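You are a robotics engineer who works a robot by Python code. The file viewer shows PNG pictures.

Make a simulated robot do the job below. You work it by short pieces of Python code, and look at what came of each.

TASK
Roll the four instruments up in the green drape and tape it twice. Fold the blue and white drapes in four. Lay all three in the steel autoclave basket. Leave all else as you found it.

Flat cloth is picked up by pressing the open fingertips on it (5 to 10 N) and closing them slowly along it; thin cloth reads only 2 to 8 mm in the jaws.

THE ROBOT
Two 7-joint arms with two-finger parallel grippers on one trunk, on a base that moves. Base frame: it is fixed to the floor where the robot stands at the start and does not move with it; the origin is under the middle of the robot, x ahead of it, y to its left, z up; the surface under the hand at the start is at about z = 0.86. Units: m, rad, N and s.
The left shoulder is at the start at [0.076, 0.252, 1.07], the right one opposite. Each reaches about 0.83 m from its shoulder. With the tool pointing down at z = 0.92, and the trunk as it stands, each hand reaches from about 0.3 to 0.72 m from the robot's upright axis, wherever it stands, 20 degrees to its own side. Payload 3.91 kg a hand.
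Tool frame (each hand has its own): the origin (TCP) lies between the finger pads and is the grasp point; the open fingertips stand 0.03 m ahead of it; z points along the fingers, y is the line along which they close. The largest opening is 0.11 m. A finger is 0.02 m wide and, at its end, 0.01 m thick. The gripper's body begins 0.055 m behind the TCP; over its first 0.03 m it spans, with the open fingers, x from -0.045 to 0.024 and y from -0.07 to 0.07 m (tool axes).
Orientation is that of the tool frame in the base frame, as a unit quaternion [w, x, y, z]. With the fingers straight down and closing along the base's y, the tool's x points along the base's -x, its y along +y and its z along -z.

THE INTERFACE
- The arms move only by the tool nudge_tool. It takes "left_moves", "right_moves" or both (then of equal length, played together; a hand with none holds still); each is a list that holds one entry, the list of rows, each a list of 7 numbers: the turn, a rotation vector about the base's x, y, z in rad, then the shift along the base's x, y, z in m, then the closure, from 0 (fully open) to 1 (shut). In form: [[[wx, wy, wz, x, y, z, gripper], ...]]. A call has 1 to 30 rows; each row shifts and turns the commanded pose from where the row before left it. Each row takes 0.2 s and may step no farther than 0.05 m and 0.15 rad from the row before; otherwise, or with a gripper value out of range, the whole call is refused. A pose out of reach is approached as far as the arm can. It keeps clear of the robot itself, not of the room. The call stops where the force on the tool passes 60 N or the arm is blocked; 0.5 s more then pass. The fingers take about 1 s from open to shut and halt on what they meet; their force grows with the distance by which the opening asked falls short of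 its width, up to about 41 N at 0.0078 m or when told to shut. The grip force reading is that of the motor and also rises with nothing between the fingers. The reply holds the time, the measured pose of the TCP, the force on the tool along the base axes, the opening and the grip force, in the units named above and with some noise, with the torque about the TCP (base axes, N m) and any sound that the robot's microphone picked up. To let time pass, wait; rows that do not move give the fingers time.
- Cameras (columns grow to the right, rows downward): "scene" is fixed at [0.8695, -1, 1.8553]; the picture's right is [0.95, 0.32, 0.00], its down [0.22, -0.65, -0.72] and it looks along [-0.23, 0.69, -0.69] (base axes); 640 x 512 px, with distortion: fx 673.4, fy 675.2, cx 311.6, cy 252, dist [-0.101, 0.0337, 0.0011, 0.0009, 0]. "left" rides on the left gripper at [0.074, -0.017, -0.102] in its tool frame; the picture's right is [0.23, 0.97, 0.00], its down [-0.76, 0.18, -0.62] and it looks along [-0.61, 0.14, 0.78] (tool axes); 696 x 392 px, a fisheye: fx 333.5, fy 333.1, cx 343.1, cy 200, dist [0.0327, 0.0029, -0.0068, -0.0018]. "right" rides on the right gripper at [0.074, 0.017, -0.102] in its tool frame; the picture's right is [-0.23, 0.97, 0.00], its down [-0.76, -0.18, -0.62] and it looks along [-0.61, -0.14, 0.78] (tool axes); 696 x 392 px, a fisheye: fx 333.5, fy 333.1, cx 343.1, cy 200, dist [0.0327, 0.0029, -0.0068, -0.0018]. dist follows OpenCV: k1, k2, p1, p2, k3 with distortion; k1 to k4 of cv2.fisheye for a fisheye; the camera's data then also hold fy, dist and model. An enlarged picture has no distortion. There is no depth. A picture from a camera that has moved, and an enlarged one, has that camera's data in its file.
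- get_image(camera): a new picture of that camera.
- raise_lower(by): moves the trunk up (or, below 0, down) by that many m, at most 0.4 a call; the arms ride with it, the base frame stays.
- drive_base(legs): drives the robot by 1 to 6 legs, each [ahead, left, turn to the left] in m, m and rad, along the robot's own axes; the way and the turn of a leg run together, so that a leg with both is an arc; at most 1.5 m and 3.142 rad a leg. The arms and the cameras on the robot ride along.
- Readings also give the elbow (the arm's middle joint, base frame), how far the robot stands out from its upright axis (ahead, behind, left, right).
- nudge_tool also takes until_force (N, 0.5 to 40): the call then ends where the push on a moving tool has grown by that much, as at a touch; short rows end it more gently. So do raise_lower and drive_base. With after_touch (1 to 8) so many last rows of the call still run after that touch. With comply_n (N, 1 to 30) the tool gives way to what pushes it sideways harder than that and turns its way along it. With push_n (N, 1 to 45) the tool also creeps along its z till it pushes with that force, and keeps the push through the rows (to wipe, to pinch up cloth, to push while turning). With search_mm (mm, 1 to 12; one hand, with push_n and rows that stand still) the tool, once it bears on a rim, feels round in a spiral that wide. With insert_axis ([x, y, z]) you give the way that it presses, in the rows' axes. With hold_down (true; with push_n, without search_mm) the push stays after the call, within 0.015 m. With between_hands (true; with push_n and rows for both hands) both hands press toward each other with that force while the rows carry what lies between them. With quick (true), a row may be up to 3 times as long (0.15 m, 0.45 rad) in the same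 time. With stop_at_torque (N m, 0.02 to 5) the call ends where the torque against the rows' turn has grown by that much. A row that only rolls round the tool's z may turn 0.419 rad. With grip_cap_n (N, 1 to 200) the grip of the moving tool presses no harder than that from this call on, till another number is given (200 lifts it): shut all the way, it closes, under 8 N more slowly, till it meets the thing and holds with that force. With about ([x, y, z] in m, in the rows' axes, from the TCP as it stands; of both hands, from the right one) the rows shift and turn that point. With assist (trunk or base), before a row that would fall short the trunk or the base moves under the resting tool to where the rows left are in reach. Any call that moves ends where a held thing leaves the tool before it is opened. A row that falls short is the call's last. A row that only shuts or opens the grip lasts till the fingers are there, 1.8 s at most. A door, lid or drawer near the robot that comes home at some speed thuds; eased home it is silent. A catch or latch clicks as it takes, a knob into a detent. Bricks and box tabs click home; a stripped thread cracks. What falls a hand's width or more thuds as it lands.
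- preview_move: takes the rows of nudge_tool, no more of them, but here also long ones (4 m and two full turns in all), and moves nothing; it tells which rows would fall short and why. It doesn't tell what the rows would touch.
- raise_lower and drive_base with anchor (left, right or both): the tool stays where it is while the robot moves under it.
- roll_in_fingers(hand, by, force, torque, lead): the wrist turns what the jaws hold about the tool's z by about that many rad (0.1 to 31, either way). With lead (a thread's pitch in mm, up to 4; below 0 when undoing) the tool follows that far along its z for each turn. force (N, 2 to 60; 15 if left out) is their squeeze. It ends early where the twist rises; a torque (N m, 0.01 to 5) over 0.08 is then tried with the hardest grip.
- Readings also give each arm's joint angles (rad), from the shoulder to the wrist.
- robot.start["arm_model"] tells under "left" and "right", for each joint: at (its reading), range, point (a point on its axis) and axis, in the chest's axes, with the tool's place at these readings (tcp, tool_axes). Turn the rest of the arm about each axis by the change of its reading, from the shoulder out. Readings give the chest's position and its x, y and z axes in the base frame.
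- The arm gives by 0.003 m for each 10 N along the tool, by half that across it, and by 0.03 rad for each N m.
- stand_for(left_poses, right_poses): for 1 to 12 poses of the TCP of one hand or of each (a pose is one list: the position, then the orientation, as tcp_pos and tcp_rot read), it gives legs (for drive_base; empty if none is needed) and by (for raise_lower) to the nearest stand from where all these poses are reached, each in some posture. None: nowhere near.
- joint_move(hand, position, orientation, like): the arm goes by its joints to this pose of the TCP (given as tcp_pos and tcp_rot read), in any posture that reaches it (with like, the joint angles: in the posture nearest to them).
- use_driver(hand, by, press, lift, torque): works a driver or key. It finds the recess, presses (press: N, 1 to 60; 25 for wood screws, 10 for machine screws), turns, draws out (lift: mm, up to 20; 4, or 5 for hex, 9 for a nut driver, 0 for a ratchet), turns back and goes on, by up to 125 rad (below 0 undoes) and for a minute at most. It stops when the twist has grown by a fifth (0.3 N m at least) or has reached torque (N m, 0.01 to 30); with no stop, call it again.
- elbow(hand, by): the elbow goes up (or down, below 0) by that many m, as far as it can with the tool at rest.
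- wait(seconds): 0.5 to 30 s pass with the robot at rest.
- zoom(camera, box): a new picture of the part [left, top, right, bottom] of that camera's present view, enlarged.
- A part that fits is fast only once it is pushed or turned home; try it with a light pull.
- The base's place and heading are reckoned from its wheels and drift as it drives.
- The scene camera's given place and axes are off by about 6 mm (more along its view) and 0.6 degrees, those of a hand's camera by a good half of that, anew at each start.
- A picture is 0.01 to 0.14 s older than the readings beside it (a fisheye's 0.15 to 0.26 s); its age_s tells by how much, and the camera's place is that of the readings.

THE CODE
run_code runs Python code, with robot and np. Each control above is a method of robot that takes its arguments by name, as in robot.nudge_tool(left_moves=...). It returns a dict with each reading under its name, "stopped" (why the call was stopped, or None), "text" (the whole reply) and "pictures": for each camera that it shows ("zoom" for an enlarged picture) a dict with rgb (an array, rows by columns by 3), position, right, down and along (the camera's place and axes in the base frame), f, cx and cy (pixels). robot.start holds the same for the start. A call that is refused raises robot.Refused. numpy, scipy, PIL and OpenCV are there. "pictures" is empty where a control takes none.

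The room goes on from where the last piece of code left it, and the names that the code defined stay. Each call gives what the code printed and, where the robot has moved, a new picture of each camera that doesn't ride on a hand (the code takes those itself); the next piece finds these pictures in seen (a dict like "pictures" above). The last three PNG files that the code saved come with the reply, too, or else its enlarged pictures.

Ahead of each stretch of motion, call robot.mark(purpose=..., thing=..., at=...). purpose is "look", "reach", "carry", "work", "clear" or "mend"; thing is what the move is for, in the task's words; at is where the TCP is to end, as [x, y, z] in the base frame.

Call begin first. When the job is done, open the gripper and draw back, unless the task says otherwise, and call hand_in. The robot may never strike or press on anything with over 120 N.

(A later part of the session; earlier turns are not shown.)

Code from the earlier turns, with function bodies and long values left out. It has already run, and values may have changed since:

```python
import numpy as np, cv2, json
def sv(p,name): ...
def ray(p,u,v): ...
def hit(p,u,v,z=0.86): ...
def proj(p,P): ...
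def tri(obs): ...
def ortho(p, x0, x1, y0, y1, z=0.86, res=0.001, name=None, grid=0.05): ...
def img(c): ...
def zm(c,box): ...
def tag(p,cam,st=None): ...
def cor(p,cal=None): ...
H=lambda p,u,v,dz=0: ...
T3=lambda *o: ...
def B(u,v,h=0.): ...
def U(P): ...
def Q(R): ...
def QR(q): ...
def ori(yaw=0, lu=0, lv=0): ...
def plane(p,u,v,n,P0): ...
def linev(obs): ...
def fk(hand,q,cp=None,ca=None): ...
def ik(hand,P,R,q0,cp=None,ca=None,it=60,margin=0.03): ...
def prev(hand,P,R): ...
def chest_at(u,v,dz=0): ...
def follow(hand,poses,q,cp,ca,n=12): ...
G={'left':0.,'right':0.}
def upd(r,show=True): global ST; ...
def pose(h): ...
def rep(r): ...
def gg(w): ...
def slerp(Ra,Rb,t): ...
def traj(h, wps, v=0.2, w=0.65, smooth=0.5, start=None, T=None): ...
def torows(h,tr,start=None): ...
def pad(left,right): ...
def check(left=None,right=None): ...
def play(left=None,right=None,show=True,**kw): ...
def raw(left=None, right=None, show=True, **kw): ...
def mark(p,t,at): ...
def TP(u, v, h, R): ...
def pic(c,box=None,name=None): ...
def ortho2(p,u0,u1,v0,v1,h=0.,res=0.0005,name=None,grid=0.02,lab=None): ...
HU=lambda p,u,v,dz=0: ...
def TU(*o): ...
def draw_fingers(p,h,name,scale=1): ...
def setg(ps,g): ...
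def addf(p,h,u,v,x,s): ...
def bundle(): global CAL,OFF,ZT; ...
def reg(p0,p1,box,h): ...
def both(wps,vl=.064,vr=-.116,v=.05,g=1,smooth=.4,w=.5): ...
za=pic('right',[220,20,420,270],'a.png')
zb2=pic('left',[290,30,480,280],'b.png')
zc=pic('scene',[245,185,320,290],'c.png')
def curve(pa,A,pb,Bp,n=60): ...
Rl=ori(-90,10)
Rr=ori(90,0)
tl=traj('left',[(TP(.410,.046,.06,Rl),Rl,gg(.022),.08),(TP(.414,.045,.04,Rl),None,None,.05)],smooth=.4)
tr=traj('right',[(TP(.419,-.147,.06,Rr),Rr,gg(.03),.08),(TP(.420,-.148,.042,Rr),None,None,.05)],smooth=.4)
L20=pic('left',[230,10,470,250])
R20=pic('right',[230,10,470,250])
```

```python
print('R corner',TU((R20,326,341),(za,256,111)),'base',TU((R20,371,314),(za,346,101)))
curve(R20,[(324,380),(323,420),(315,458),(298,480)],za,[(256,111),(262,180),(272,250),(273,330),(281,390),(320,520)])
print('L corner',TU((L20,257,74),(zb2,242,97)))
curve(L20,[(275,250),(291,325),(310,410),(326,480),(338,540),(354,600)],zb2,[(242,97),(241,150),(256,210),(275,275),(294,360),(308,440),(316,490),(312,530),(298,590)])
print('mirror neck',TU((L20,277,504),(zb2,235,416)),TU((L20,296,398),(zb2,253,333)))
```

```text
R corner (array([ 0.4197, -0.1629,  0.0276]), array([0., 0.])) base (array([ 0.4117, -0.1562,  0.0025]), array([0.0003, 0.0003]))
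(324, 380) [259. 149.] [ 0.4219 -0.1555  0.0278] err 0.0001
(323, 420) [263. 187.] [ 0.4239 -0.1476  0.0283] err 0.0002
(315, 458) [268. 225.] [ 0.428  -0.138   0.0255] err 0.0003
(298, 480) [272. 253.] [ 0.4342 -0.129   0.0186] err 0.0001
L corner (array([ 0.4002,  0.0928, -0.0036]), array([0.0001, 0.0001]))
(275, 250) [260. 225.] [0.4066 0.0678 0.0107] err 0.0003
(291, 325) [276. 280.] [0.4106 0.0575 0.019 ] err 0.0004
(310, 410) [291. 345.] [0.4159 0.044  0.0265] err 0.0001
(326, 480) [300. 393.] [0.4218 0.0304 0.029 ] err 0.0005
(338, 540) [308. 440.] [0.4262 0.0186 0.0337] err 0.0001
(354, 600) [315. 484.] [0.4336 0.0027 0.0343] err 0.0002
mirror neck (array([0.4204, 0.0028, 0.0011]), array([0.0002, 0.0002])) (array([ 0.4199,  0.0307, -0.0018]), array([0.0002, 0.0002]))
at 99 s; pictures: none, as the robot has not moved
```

```python
tl=traj('left',[(TP(.4175,.044,.017,Rl),Rl,None,.04)],smooth=.3)
tr=traj('right',[(TP(.420,-.150,.0145,Rr),Rr,None,.04)],smooth=.3,T=len(tl)*.2)
tl+=[(tl[-1][0],Rl,1.)]*2; tr+=[(tr[-1][0],Rr,1.)]*2
mark('mend','green drape (turn its hem down)',tl[-1][0])
play(tl,tr)
L21=pic('left',[230,10,470,250],'a.png'); R21=pic('right',[230,10,470,250],'b.png'); zs=pic('scene',[235,185,330,300],'c.png')
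```

```text
t 101.5 stopped: stopped in row 6 (left hand): the force on the tool passed its limit at 64 N (the readings are from after the stop); the commanded pose is now the measured one
  left uvh [0.4123 0.0425 0.0587] tip [0.418  0.0423 0.0293] z [ 0.19 -0.01 -0.98] F [ 0.2 -0.  -0.5] open 0.0128 gf 0.0 q [ 2.07  0.47 -1.43  1.94  1.38 -1.67 -0.11]
  right uvh [ 0.4195 -0.1504  0.0446] tip [ 0.4195 -0.1503  0.0146] z [ 0.  0. -1.] F [-0.2 -0.1  0. ] open 0.0015 gf 41.0 q [ 2.06  0.56 -1.44  1.85  1.55 -1.68 -0.3 ]
  | left joints allow a turn about the tool's z of: [2.793, -3.142]
  | right joints allow a turn about the tool's z of: [3.316, -2.618]
  | stops so far: 1, the hardest at 64 N
  | stopped in row 6 (left hand): the force on the tool passed its limit at 64 N (the readings are from after the stop); the commanded pose is now the measured one
at 102 s; hardest force stop 64 N; pictures: scene, a.png, b.png, c.png
```

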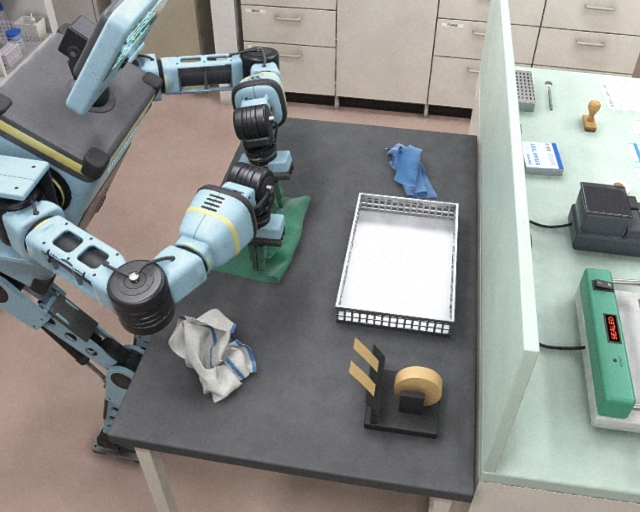

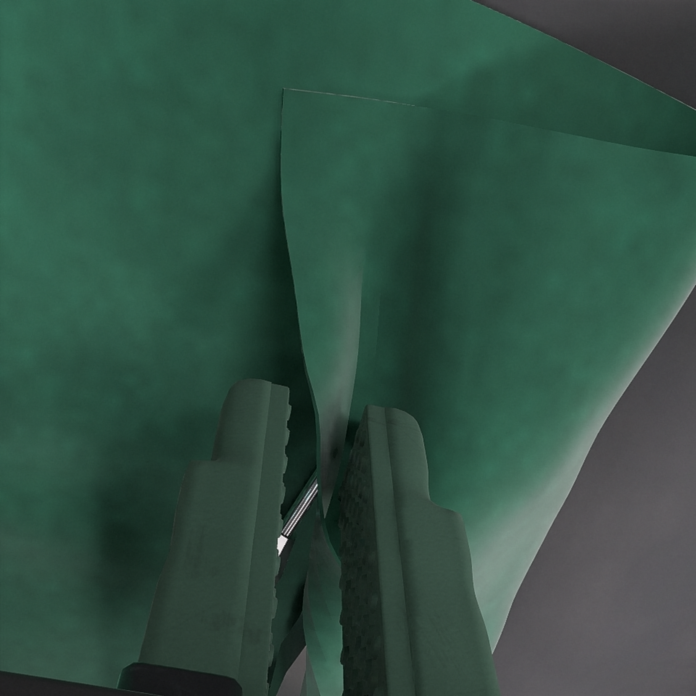

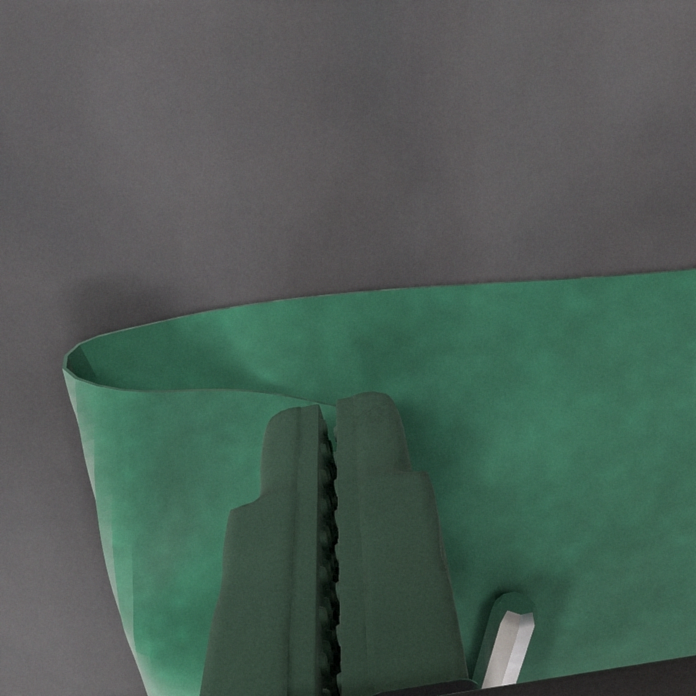

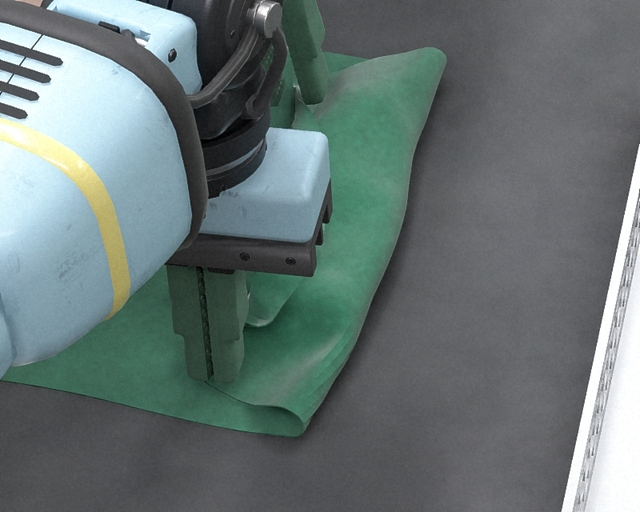

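```python
L22=pic('left',name='a.png'); R22=pic('right',name='b.png')
print('mirror end',HU(R21,512,606,.006),'neck',HU(L21,283,543,.006),HU(L21,318,484,.005))
print('rear',HU(zs,350,345,.012),HU(zs,405,230,.012),HU(zs,420,130,.012),HU(zs,445,58,.005),HU(zs,305,428,.005))
ortho2(R22,.27,.52,-.2,.12,h=0.005,res=0.0004,name='c.png');
```

```text
mirror end [ 0.3922 -0.0959  0.006 ] neck [ 0.4239 -0.0002  0.006 ] [0.4286 0.0166 0.005 ]
rear [ 0.4798 -0.1201  0.012 ] [ 0.4902 -0.0357  0.012 ] [0.4835 0.041  0.012 ] [0.484  0.1097 0.005 ] [ 0.4686 -0.1708  0.005 ]
at 102 s; pictures: a.png, b.png, c.png
```

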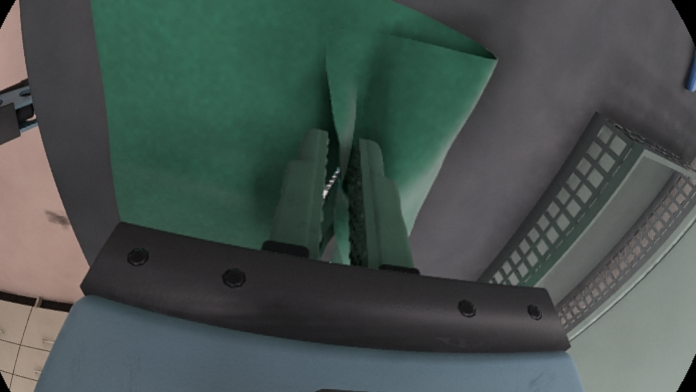

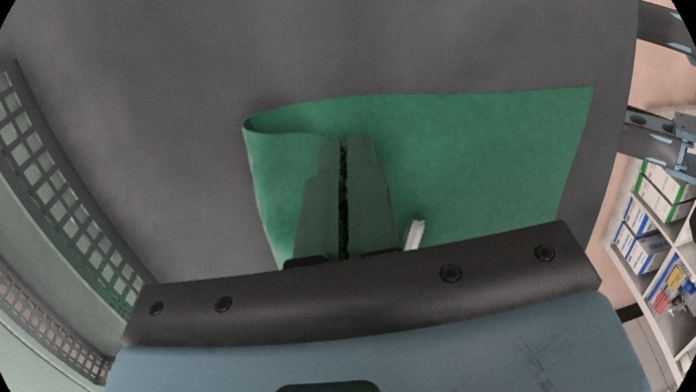

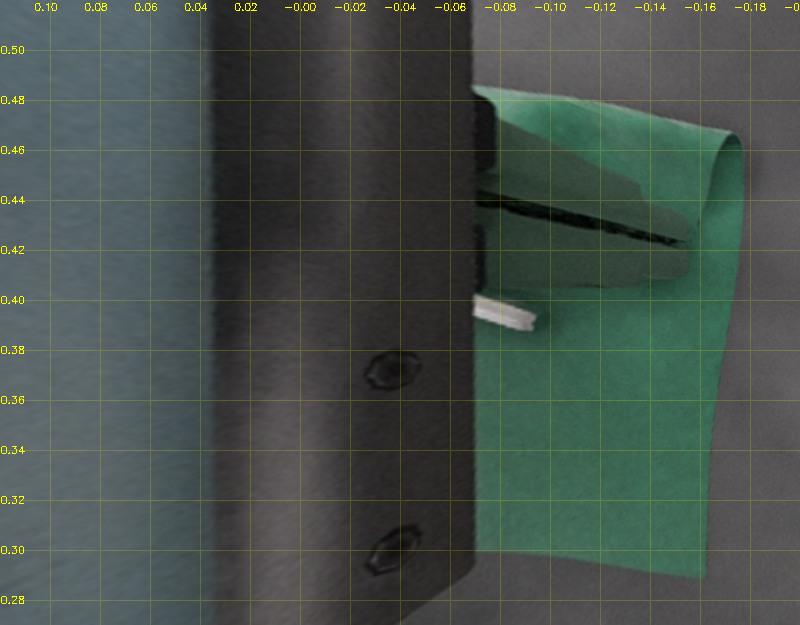

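```python
G['left']=gg(.017)
mark('mend','green drape (turn its hem down)',TP(.418,.048,.018,Rl))
r=raw(left=[[0,0,0,0,.002,-.0005,gg(.017)]]*3+[[0,0,0,0,0,-.0016,gg(.017)]]*6,until_force=1.5)
L23=pic('left',[230,10,470,250],'a.png')
```

```text
t 103.8 stopped: None
  left uvh [0.4136 0.0492 0.0472] tip [0.4194 0.049  0.0178] z [ 0.19 -0.01 -0.98] F [-0.1  0.2 -0.3] open 0.0167 gf 0.1 q [ 2.05  0.49 -1.44  1.96  1.36 -1.66 -0.12]
  right uvh [ 0.4199 -0.1502  0.0443] tip [ 0.42   -0.1501  0.0143] z [ 0.  0. -1.] F [-0.1 -0.1 -0.3] open 0.0015 gf 40.9 q [ 2.06  0.56 -1.44  1.85  1.55 -1.68 -0.3 ]
  | left joints allow a turn about the tool's z of: [2.793, -3.142]
  | stops so far: 1, the hardest at 64 N
at 104 s; pictures: scene, a.png
```

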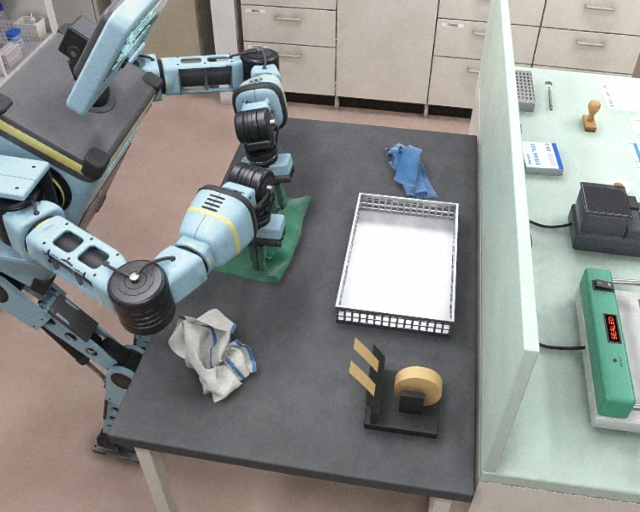

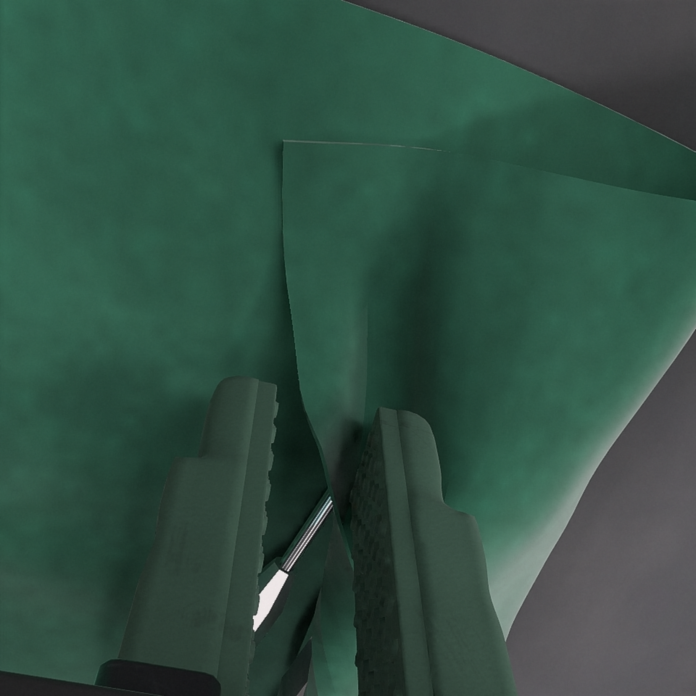

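```python
r=raw(left=[[0,0,0,0,0,-.001,gg(.017)]]*2+[[0,0,0,0,0,.0002,1],[0,0,0,0,0,0,1]],until_force=4)
L24=pic('left',[230,10,470,250],'a.png')
```

```text
t 105.0 stopped: None
  left uvh [0.4134 0.0491 0.0452] tip [0.4192 0.0489 0.0158] z [ 0.19 -0.01 -0.98] F [ 0.2 -0.1  0. ] open 0.0013 gf 41.1 q [ 2.05  0.49 -1.44  1.96  1.35 -1.65 -0.12]
  right uvh [ 0.4199 -0.1503  0.0443] tip [ 0.42   -0.1502  0.0143] z [ 0.  0. -1.] F [-0.  -0.2 -0.2] open 0.0015 gf 41.3 q [ 2.06  0.56 -1.44  1.85  1.55 -1.68 -0.3 ]
  | left joints allow a turn about the tool's z of: [2.793, -3.142]
  | stops so far: 1, the hardest at 64 N
at 105 s; pictures: scene, a.png
```

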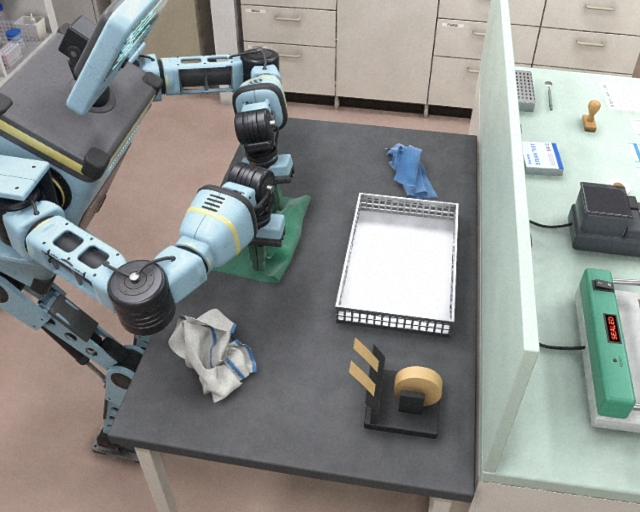

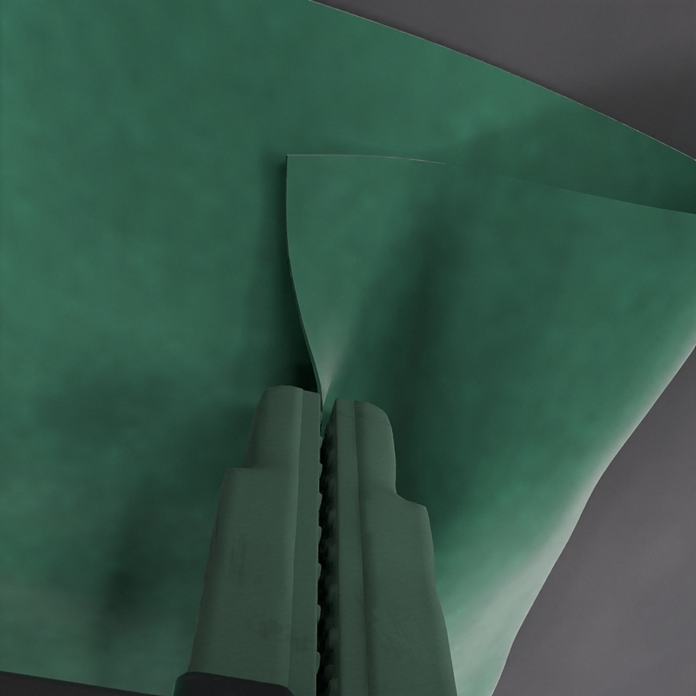

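```python
tl=traj('left',[(TP(.418,.049,.035,ori(-90,20)),ori(-90,20),1),(TP(.412,.050,.046,ori(-90,55)),ori(-90,55),1)],v=.04,w=.5,smooth=.4)
tr=traj('right',[(TP(.416,-.150,.033,ori(90,15)),ori(90,15),1),(TP(.408,-.151,.044,ori(90,55)),ori(90,55),1)],v=.04,w=.5,smooth=.4)
print(check(tl,tr))
mark('mend','green drape (turn its hem down)',tl[-1][0])
play(tl,tr)
L25=pic('left',name='a.png'); R25=pic('right',name='b.png'); zs=pic('scene',[215,185,330,300],'c.png')
```

```text
every row is in reach
t 107.8 stopped: None
  left uvh [0.3873 0.0494 0.063 ] tip [0.4118 0.0494 0.0457] z [ 0.82 -0.   -0.58] F [-0.3  1.3  1. ] open 0.0011 gf 40.5 q [ 2.08  0.47 -1.71  2.41  0.53 -1.83  0.29]
  right uvh [ 0.3835 -0.1508  0.0611] tip [ 0.4081 -0.1507  0.0439] z [ 0.82  0.   -0.57] F [-0.2 -0.3 -0.4] open 0.0015 gf 41.2 q [ 2.05  0.62 -1.7   2.5   0.48 -1.78  0.23]
  | left joints allow a turn about the tool's z of: [4.014, -3.142]
  | right joints allow a turn about the tool's z of: [4.363, -4.014]
  | stops so far: 1, the hardest at 64 N
at 108 s; pictures: scene, a.png, b.png, c.png
```

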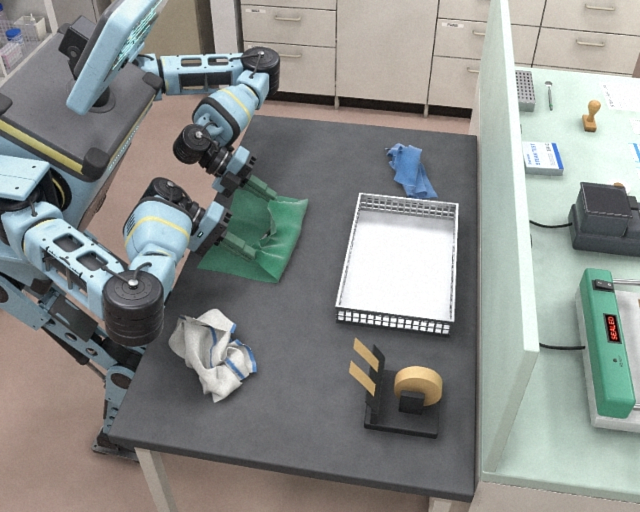

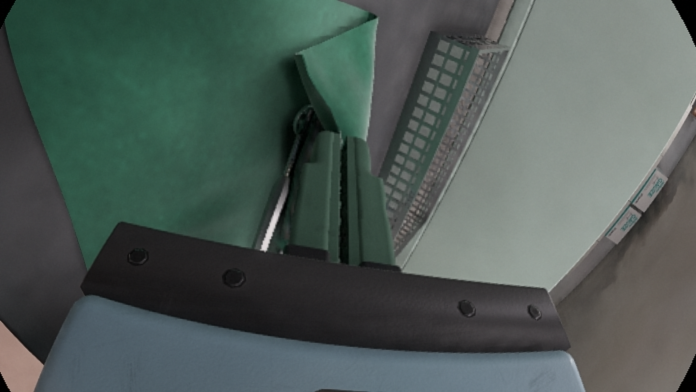

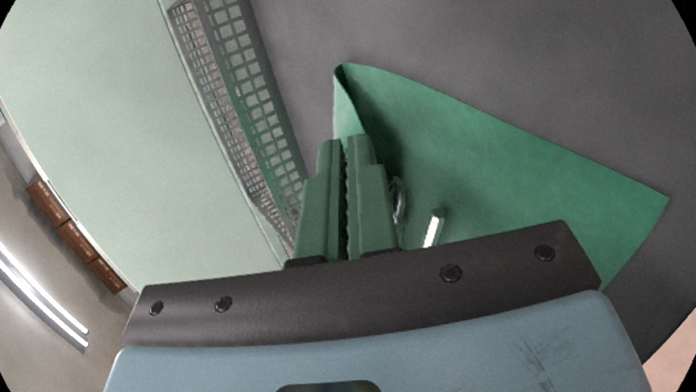

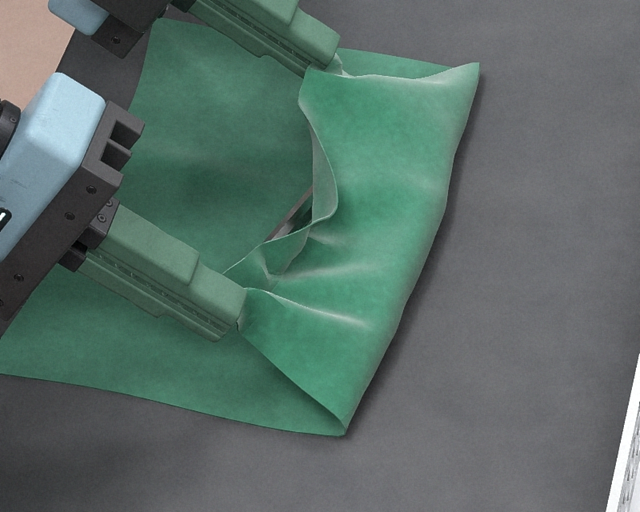

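```python
tl=traj('left',[(TP(.402,.057,.042,ori(-90,50)),ori(-90,50),1)],v=.015,w=.5,smooth=.3)
tr=traj('right',[(TP(.400,-.159,.040,ori(90,48)),ori(90,48),1)],v=.015,w=.5,smooth=.3)
print(check(tl,tr))
play(tl,tr,until_force=3)
L26=pic('left',name='a.png'); R26=pic('right',name='b.png'); zs=pic('scene',[215,185,330,300],'c.png')
```

```text
every row is in reach
t 109.6 stopped: None
  left uvh [0.3791 0.0571 0.0612] tip [0.4021 0.057  0.0419] z [ 0.77 -0.   -0.64] F [0.2 0.9 0.8] open 0.0011 gf 41.5 q [ 2.09  0.5  -1.67  2.42  0.63 -1.8   0.28]
  right uvh [ 0.3776 -0.1589  0.0597] tip [ 0.3999 -0.159   0.0397] z [ 0.74 -0.   -0.67] F [-0.2 -0.1 -0.2] open 0.0015 gf 41.1 q [ 2.06  0.66 -1.64  2.49  0.64 -1.75  0.2 ]
  | left joints allow a turn about the tool's z of: [4.014, -3.142]
  | right joints allow a turn about the tool's z of: [3.316, -3.84]
  | stops so far: 1, the hardest at 64 N
at 110 s; pictures: scene, a.png, b.png, c.png
```

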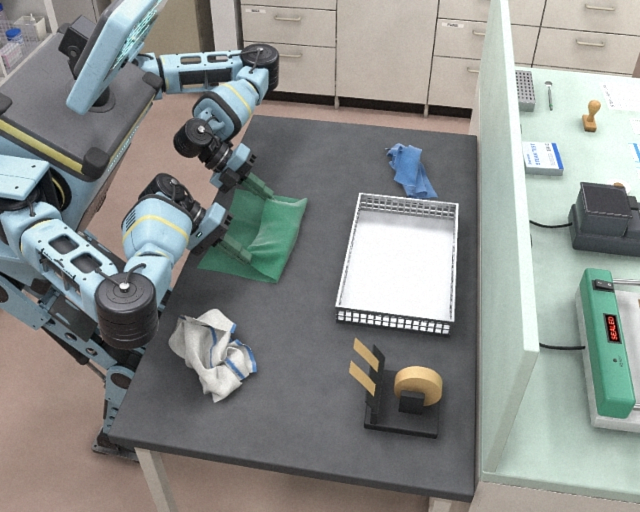

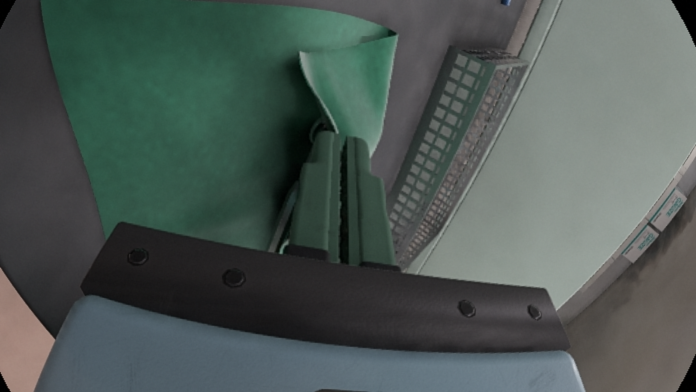

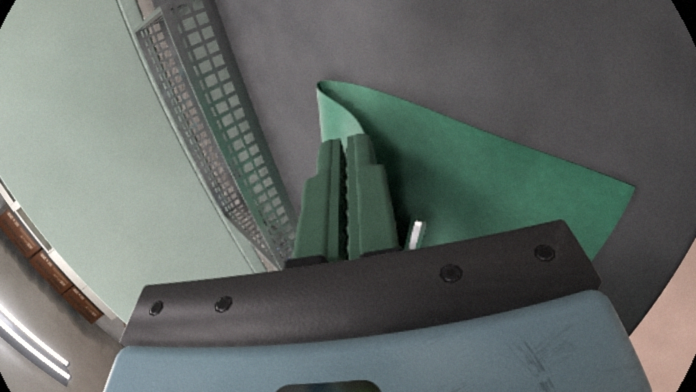

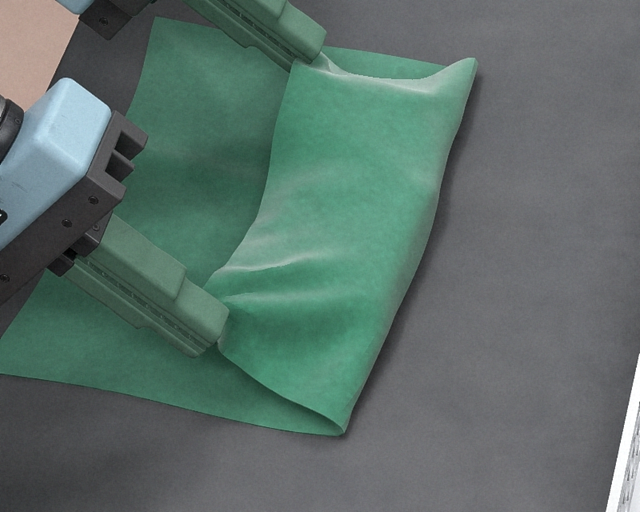

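```python
Rl=ori(-90,50); Rr=ori(90,48)
tl=traj('left',[(TP(.406,.058,.019,Rl),Rl,1)],v=.04,smooth=.3); tr=traj('right',[(TP(.400,-.160,.018,Rr),Rr,1)],v=.04,smooth=.3,T=len(tl)*.2)
mark('work','green drape (lay the flap down)',tl[-1][0])
r=play(tl,tr,until_force=3)
if not r['stopped']:
    tl=[(pose('left')[0]+[0,0,.0004*i],Rl,gg(.014)) for i in(1,2)]; tr=[(pose('right')[0]+[0,0,.0004*i],Rr,gg(.014)) for i in(1,2)]
    Rp=ori(-90); Rq=ori(90)
    tl+=traj('left',[(TP(.386,.058,.032,Rl),None,None,.05),(TP(.39,.05,.07,ori(-90,35)),ori(-90,35),None,.1),(TP(.447,.026,.06,Rp),Rp,gg(.095),.1)],start=tl[-1],smooth=.3)
    tr+=traj('right',[(TP(.382,-.160,.032,Rr),None,None,.05),(TP(.39,-.145,.07,ori(90,35)),ori(90,35),None,.1),(TP(.437,-.086,.06,Rq),Rq,gg(.11),.1)],start=tr[-1],smooth=.3)
    c=check(tl,tr); print(c)
    if 'every row' in c:
        mark('reach','green drape with instruments',tl[-1][0])
        play(tl,tr)
L27=pic('left',name='a.png'); R27=pic('right',name='b.png'); zs=pic('scene',[215,185,330,300],'c.png')
```

```text
t 111.1 stopped: None
  left uvh [0.3837 0.0584 0.0391] tip [0.4067 0.0584 0.0199] z [ 0.77  0.   -0.64] F [-0.2  1.   1.1] open 0.0011 gf 41.0 q [ 2.05  0.5  -1.72  2.4   0.56 -1.78  0.28]
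  right uvh [ 0.3776 -0.1595  0.0386] tip [ 0.4    -0.1595  0.0186] z [ 0.74 -0.   -0.67] F [-0.  -0.1 -0.1] open 0.0015 gf 41.0 q [ 2.03  0.66 -1.69  2.48  0.57 -1.73  0.22]
  | left joints allow a turn about the tool's z of: [4.189, -3.316]
  | right joints allow a turn about the tool's z of: [3.491, -4.014]
  | stops so far: 1, the hardest at 64 N
right hand would fall short: row 5 (row 5: joint 4 at its end (1 is at the shoulder); short by 0.011 m and 0.017 rad; another posture of the arm reaches the last pose; with assist the robot looks for a place from which the rows are in reach)
at 111 s; pictures: scene, a.png, b.png, c.png
```

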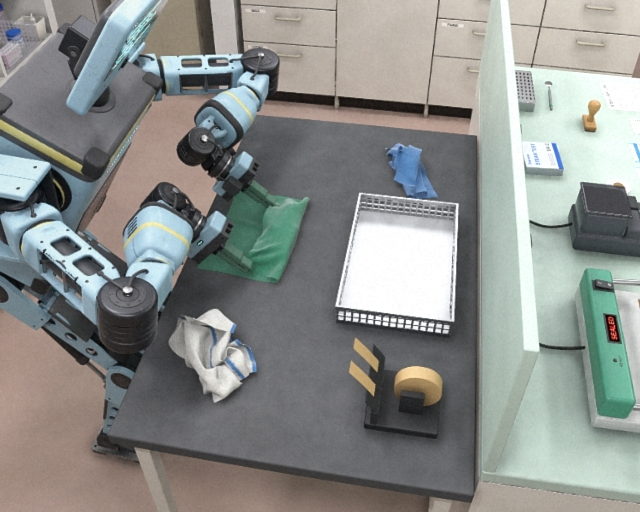

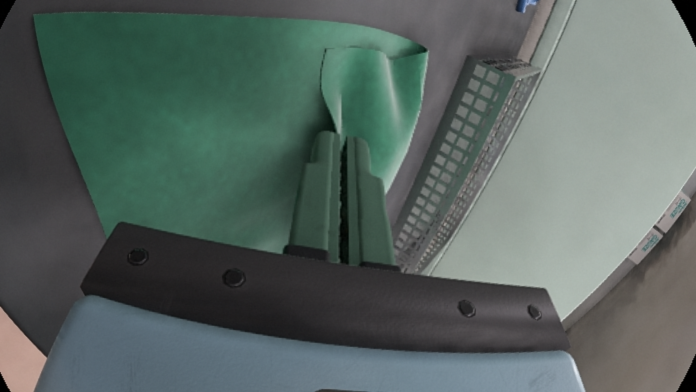

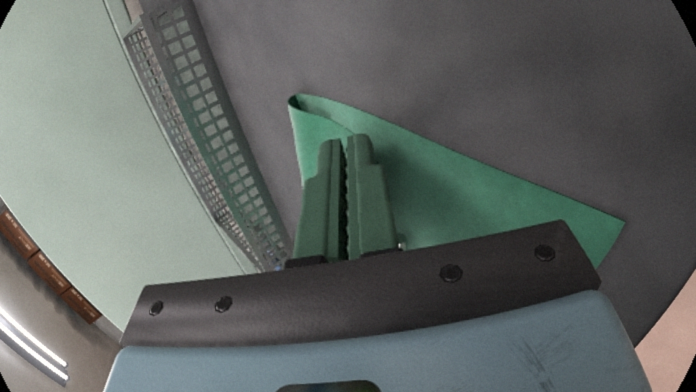

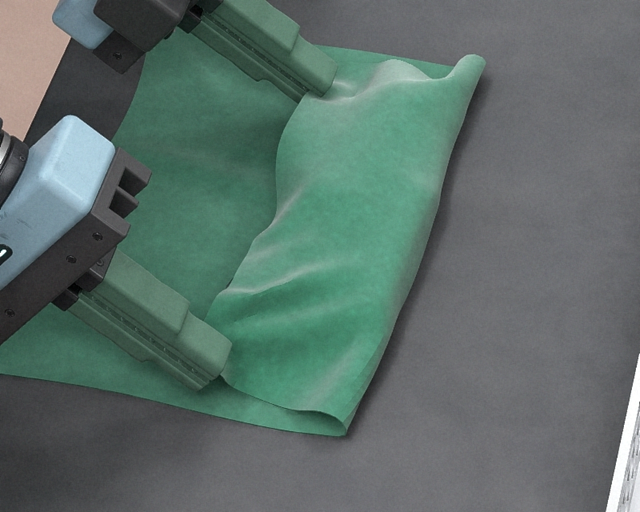

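```python
tl=[(pose('left')[0]+[0,0,.0004*i],Rl,gg(.014)) for i in(1,2)]; tr=[(pose('right')[0]+[0,0,.0004*i],Rr,gg(.014)) for i in(1,2)]
tl+=traj('left',[(TP(.388,.058,.032,ori(-90,44)),ori(-90,44),None,.04),(TP(.39,.05,.07,ori(-90,28)),ori(-90,28),None,.1),(TP(.447,.026,.06,Rp),Rp,gg(.095),.1)],start=tl[-1],smooth=.3)
tr+=traj('right',[(TP(.385,-.160,.031,ori(90,40)),ori(90,40),None,.04),(TP(.39,-.145,.07,ori(90,25)),ori(90,25),None,.1),(TP(.437,-.086,.06,Rq),Rq,gg(.11),.1)],start=tr[-1],smooth=.3)
c=check(tl,tr); print(c)
if 'every row' in c:
    mark('reach','green drape with instruments',tl[-1][0])
    play(tl,tr)
L27=pic('left',name='a.png'); R27=pic('right',name='b.png'); zs=pic('scene',[215,185,330,300],'c.png')
```

```text
every row is in reach
t 114.2 stopped: None
  left uvh [0.4456 0.0258 0.0892] tip [0.4456 0.0258 0.0592] z [-0. -0. -1.] F [ 0.1 -0.1 -0.5] open 0.0953 gf 0.1 q [ 2.1   0.34 -1.37  1.62  1.57 -1.77 -0.29]
  right uvh [ 0.4367 -0.0862  0.0905] tip [ 0.4367 -0.0861  0.0605] z [-0.  0. -1.] F [-0.  -0.3 -0.3] open 0.11 gf 0.1 q [ 2.13  0.36 -1.4   1.66  1.6  -1.74 -0.27]
  | left joints allow a turn about the tool's z of: [2.618, -3.316]
  | right joints allow a turn about the tool's z of: [2.618, -2.618]
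  | stops so far: 1, the hardest at 64 N
at 114 s; pictures: scene, a.png, b.png, c.png
```

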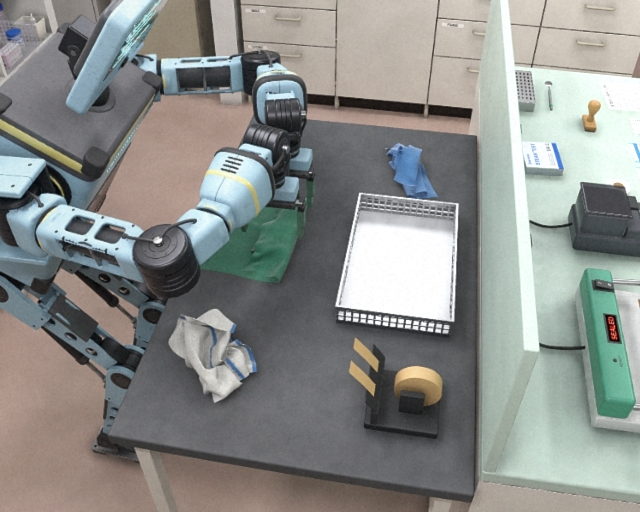

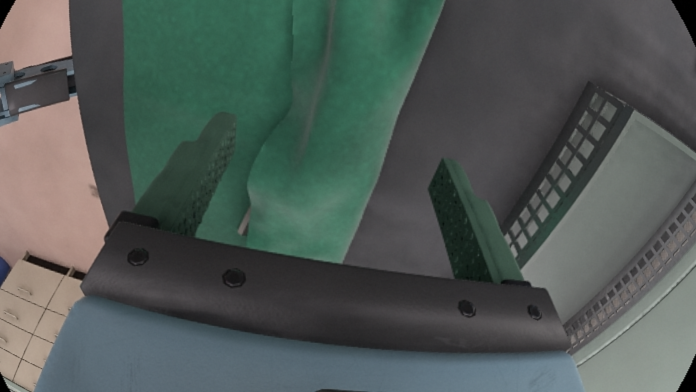

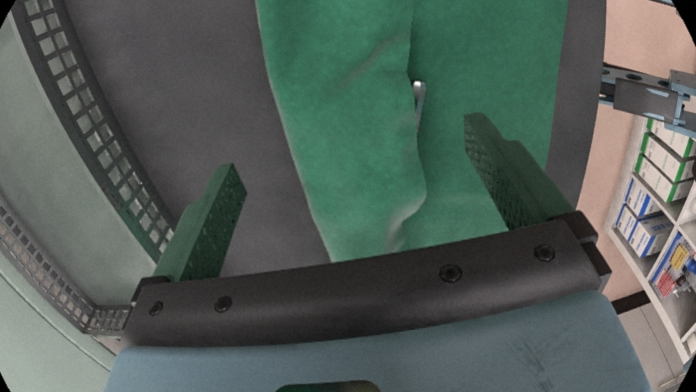

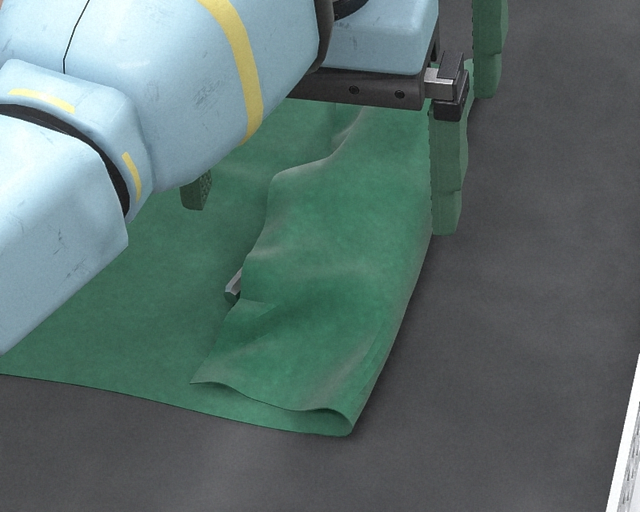

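```python
ortho2(L27,.34,.54,-.12,.12,h=0.008,res=0.0003,name='a.png',grid=.01); ortho2(R27,.34,.54,-.18,.06,h=0.008,res=0.0003,name='b.png',grid=.01);
print(TU((L27,242,232),(R27,418,85)))
curve(L27,[(292,100),(262,150),(248,185),(250,225)],R27,[(410,10),(410,80),(416,110),(420,160),(426,200),(410,215),(402,225),(403,250)])
```

```text
(array([ 0.3927, -0.0925,  0.0057]), array([0.0004, 0.0004]))
(292, 100) [403. 223.] [ 0.4159  0.0207 -0.0014] err 0.0001
(262, 150) [419. 207.] [ 0.4038 -0.0082  0.0152] err 0.0001
(248, 185) [410.  18.] [ 0.3774 -0.117  -0.085 ] err 0.0002
(250, 225) [421. 205.] [ 0.406  -0.0392  0.0492] err 0.0000
at 114 s; pictures: a.png, b.png
```

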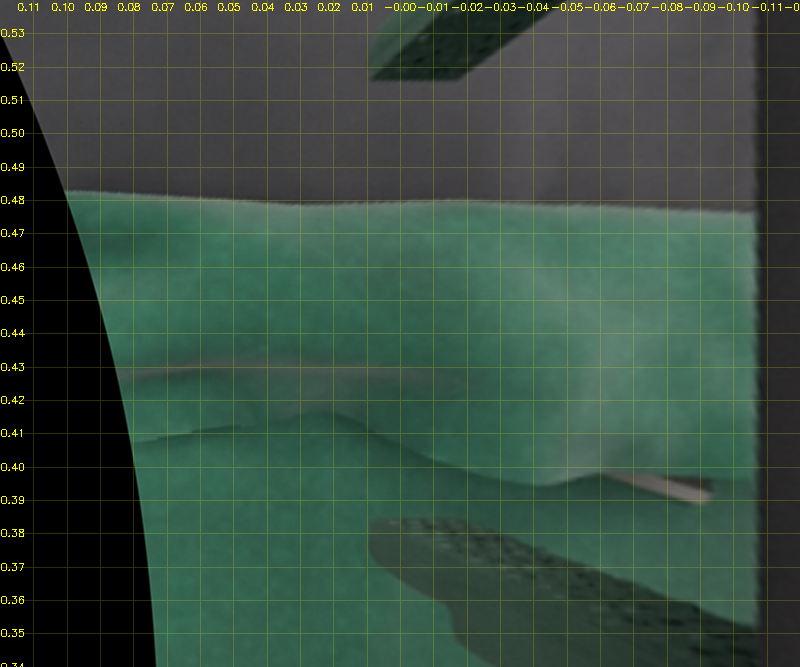

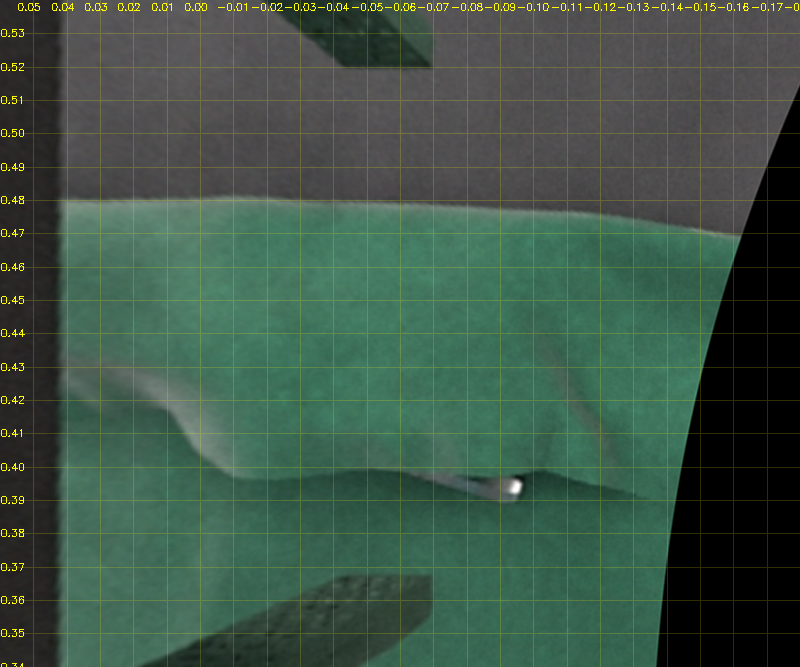

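```python
tl=traj('left',[(TP(.448,.025,.035,Rp),Rp,gg(.08),.06)],smooth=.3); tr=traj('right',[(TP(.436,-.084,.036,Rq),Rq,gg(.104),.06)],smooth=.3,T=len(tl)*.2)
tl+=traj('left',[(TP(.448,.025,.0065,Rp),Rp,None,.025)],start=tl[-1],smooth=.01); tr+=traj('right',[(TP(.436,-.084,.0075,Rq),Rq,None,.025)],start=tr[-1],smooth=.01)
mark('reach','green drape with instruments',tl[-1][0])
r=play(tl,tr,until_force=2.5)
L28=pic('left',name='a.png'); R28=pic('right',name='b.png')
```

```text
t 116.8 stopped: None
  left uvh [0.4485 0.0252 0.037 ] tip [0.4485 0.0254 0.007 ] z [-0.    0.01 -1.  ] F [ 0.2  0.1 -0.5] open 0.0794 gf 0.0 q [ 2.02  0.34 -1.41  1.62  1.48 -1.7  -0.3 ]
  right uvh [ 0.4362 -0.0839  0.0366] tip [ 0.4362 -0.0839  0.0066] z [ 0.  0. -1.] F [-0.1 -0.4 -0.1] open 0.1038 gf 0.1 q [ 2.04  0.36 -1.44  1.68  1.51 -1.67 -0.26]
  | left joints allow a turn about the tool's z of: [2.618, -2.443]
  | right joints allow a turn about the tool's z of: [2.618, -2.618]
  | stops so far: 1, the hardest at 64 N
at 117 s; pictures: scene, a.png, b.png
```

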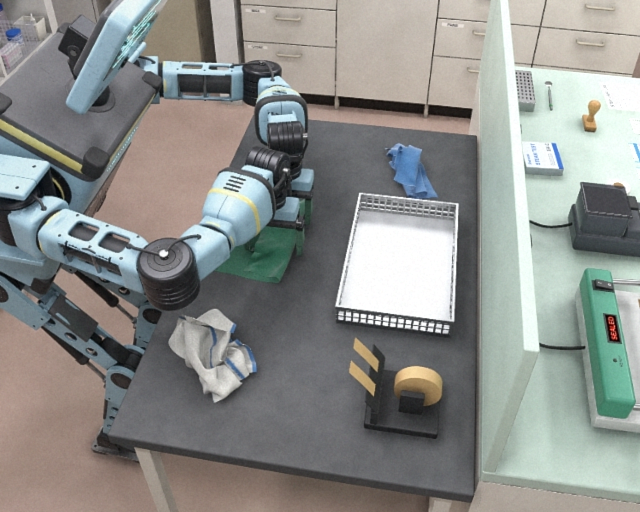

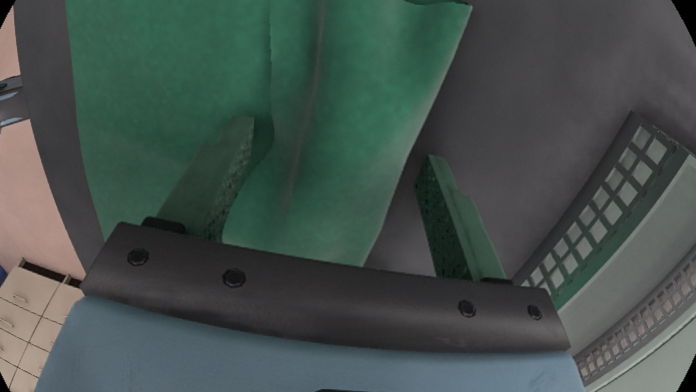

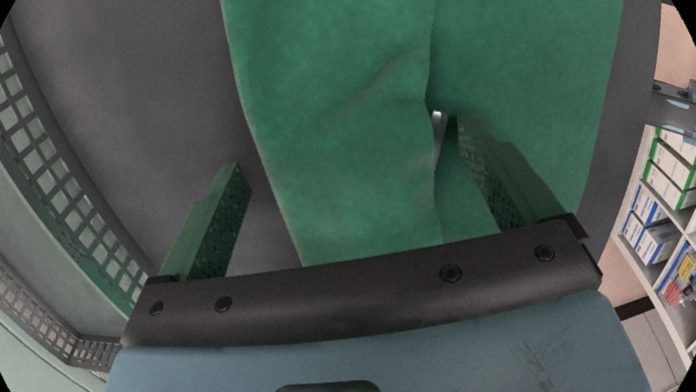

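```python
def lin(h,P1,R1,g1,n,start=None):
    P,R,g=start if start is not None else (*pose(h),G[h])
    return [(P+(P1-P)*t,slerp(R,R1,t),g+(g1-g)*t) for t in np.linspace(0,1,n+1)[1:]]
tl=lin('left',TP(.4505,.025,.0058,Rp),Rp,gg(.062),6); tr=lin('right',TP(.4485,-.084,.0052,Rq),Rq,gg(.064),6)
mark('work','green drape with instruments (tuck and grip)',tl[-1][0])
r=play(tl,tr,grip_cap_n=14)
L29=pic('left',name='a.png'); R29=pic('right',name='b.png'); zs=pic('scene',[215,185,330,300],'c.png')
```

```text
t 118.7 stopped: None
  left uvh [0.4506 0.0248 0.035 ] tip [0.4506 0.0246 0.005 ] z [ 0.   -0.01 -1.  ] F [ 0.   0.3 -1. ] open 0.0616 gf 0.1 q [ 2.01  0.35 -1.41  1.62  1.48 -1.69 -0.31]
  right uvh [ 0.449  -0.084   0.0354] tip [ 0.449  -0.0841  0.0054] z [-0. -0. -1.] F [-0.3 -0.2 -0.3] open 0.077 gf 0.3 q [ 2.04  0.34 -1.44  1.62  1.5  -1.68 -0.3 ]
  | left joints allow a turn about the tool's z of: [2.618, -2.618]
  | right joints allow a turn about the tool's z of: [2.443, -2.618]
  | stops so far: 1, the hardest at 64 N
at 119 s; pictures: scene, a.png, b.png, c.png
```

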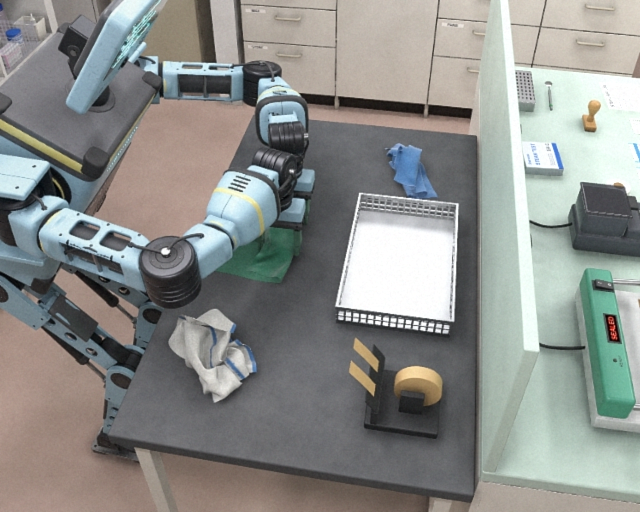

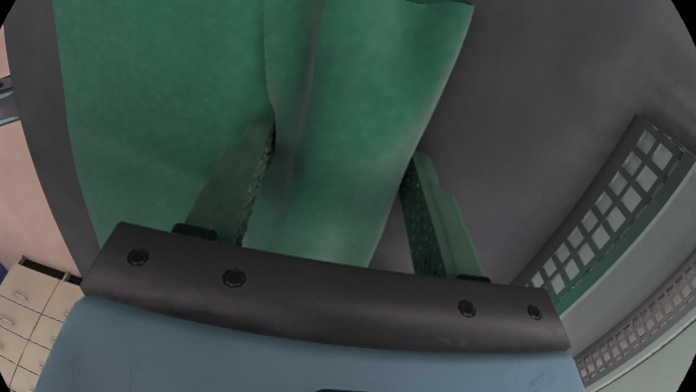

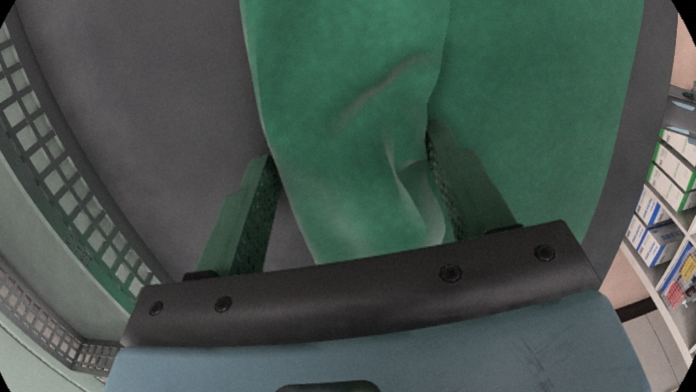

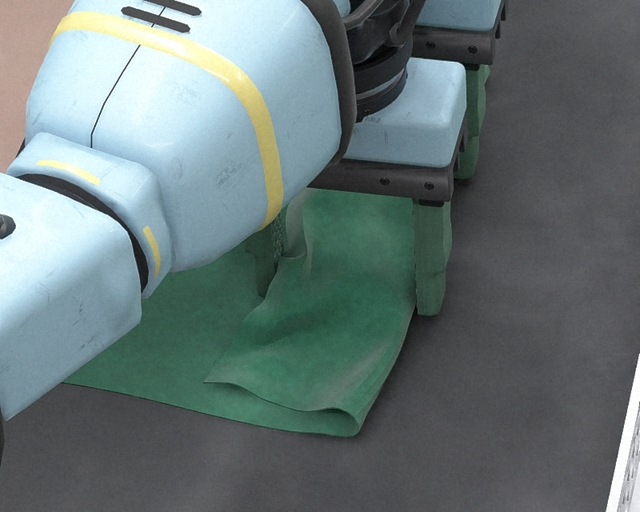

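```python
r=robot.get_image(camera='right'); print(r['text'])
a=pic('right',[330,80,510,260],'a.png'); b=pic('left',[190,80,370,260],'b.png'); zs=pic('scene',[245,225,305,285],'c.png')
```

```text
taken
at 119 s; pictures: a.png, b.png, c.png
```

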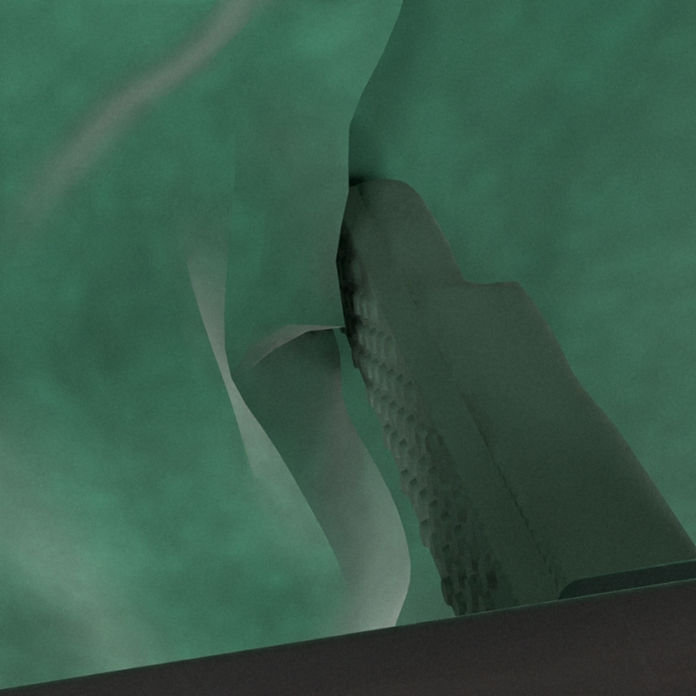

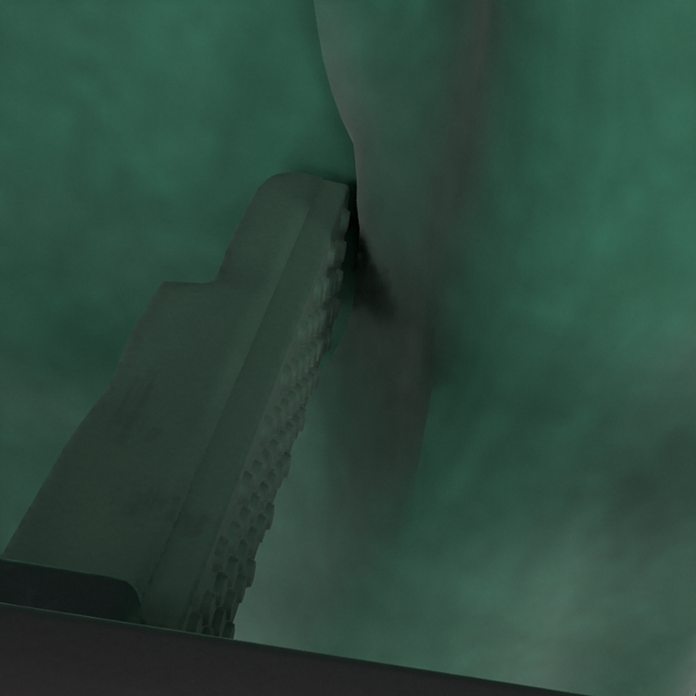

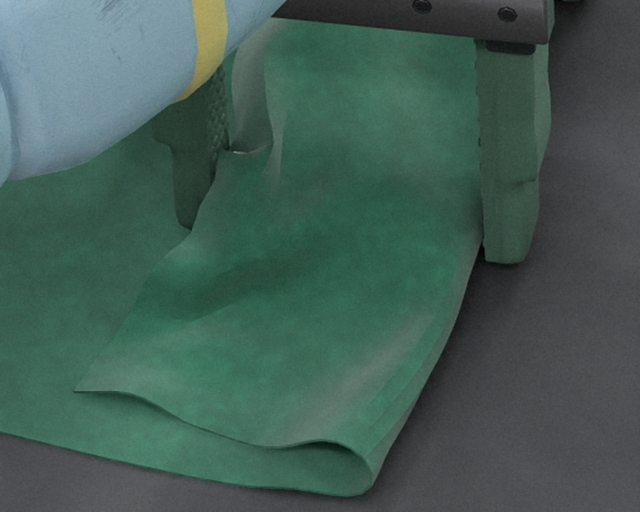

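```python
G['right']=gg(.074)
tl=lin('left',TP(.4555,.025,.0052,Rp),Rp,gg(.052),4); tr=lin('right',TP(.456,-.084,.0052,Rq),Rq,gg(.054),4)
tl+=[(TP(.457,.025,.0052,Rp),Rp,1.)]*3; tr+=[(TP(.458,-.084,.0052,Rq),Rq,1.)]*3
r=play(tl,tr,grip_cap_n=16)
L30=pic('left',name='a.png'); R30=pic('right',name='b.png'); zs=pic('scene',[215,185,330,300],'c.png')
```

```text
t 121.0 stopped: None
  left uvh [0.4568 0.0245 0.0365] tip [0.4567 0.0246 0.0065] z [-0.  0. -1.] F [-8.   1.   2.2] open 0.0491 gf 15.1 q [ 2.02  0.33 -1.41  1.58  1.48 -1.7  -0.33]
  right uvh [ 0.4573 -0.0837  0.0364] tip [ 0.4571 -0.0837  0.0064] z [-0.01 -0.   -1.  ] F [-5.6 -0.6  2.3] open 0.0539 gf 13.4 q [ 2.04  0.33 -1.44  1.58  1.5  -1.68 -0.33]
  | left joints allow a turn about the tool's z of: [2.618, -2.618]
  | right joints allow a turn about the tool's z of: [2.443, -2.618]
  | stops so far: 1, the hardest at 64 N
at 122 s; pictures: scene, a.png, b.png, c.png
```

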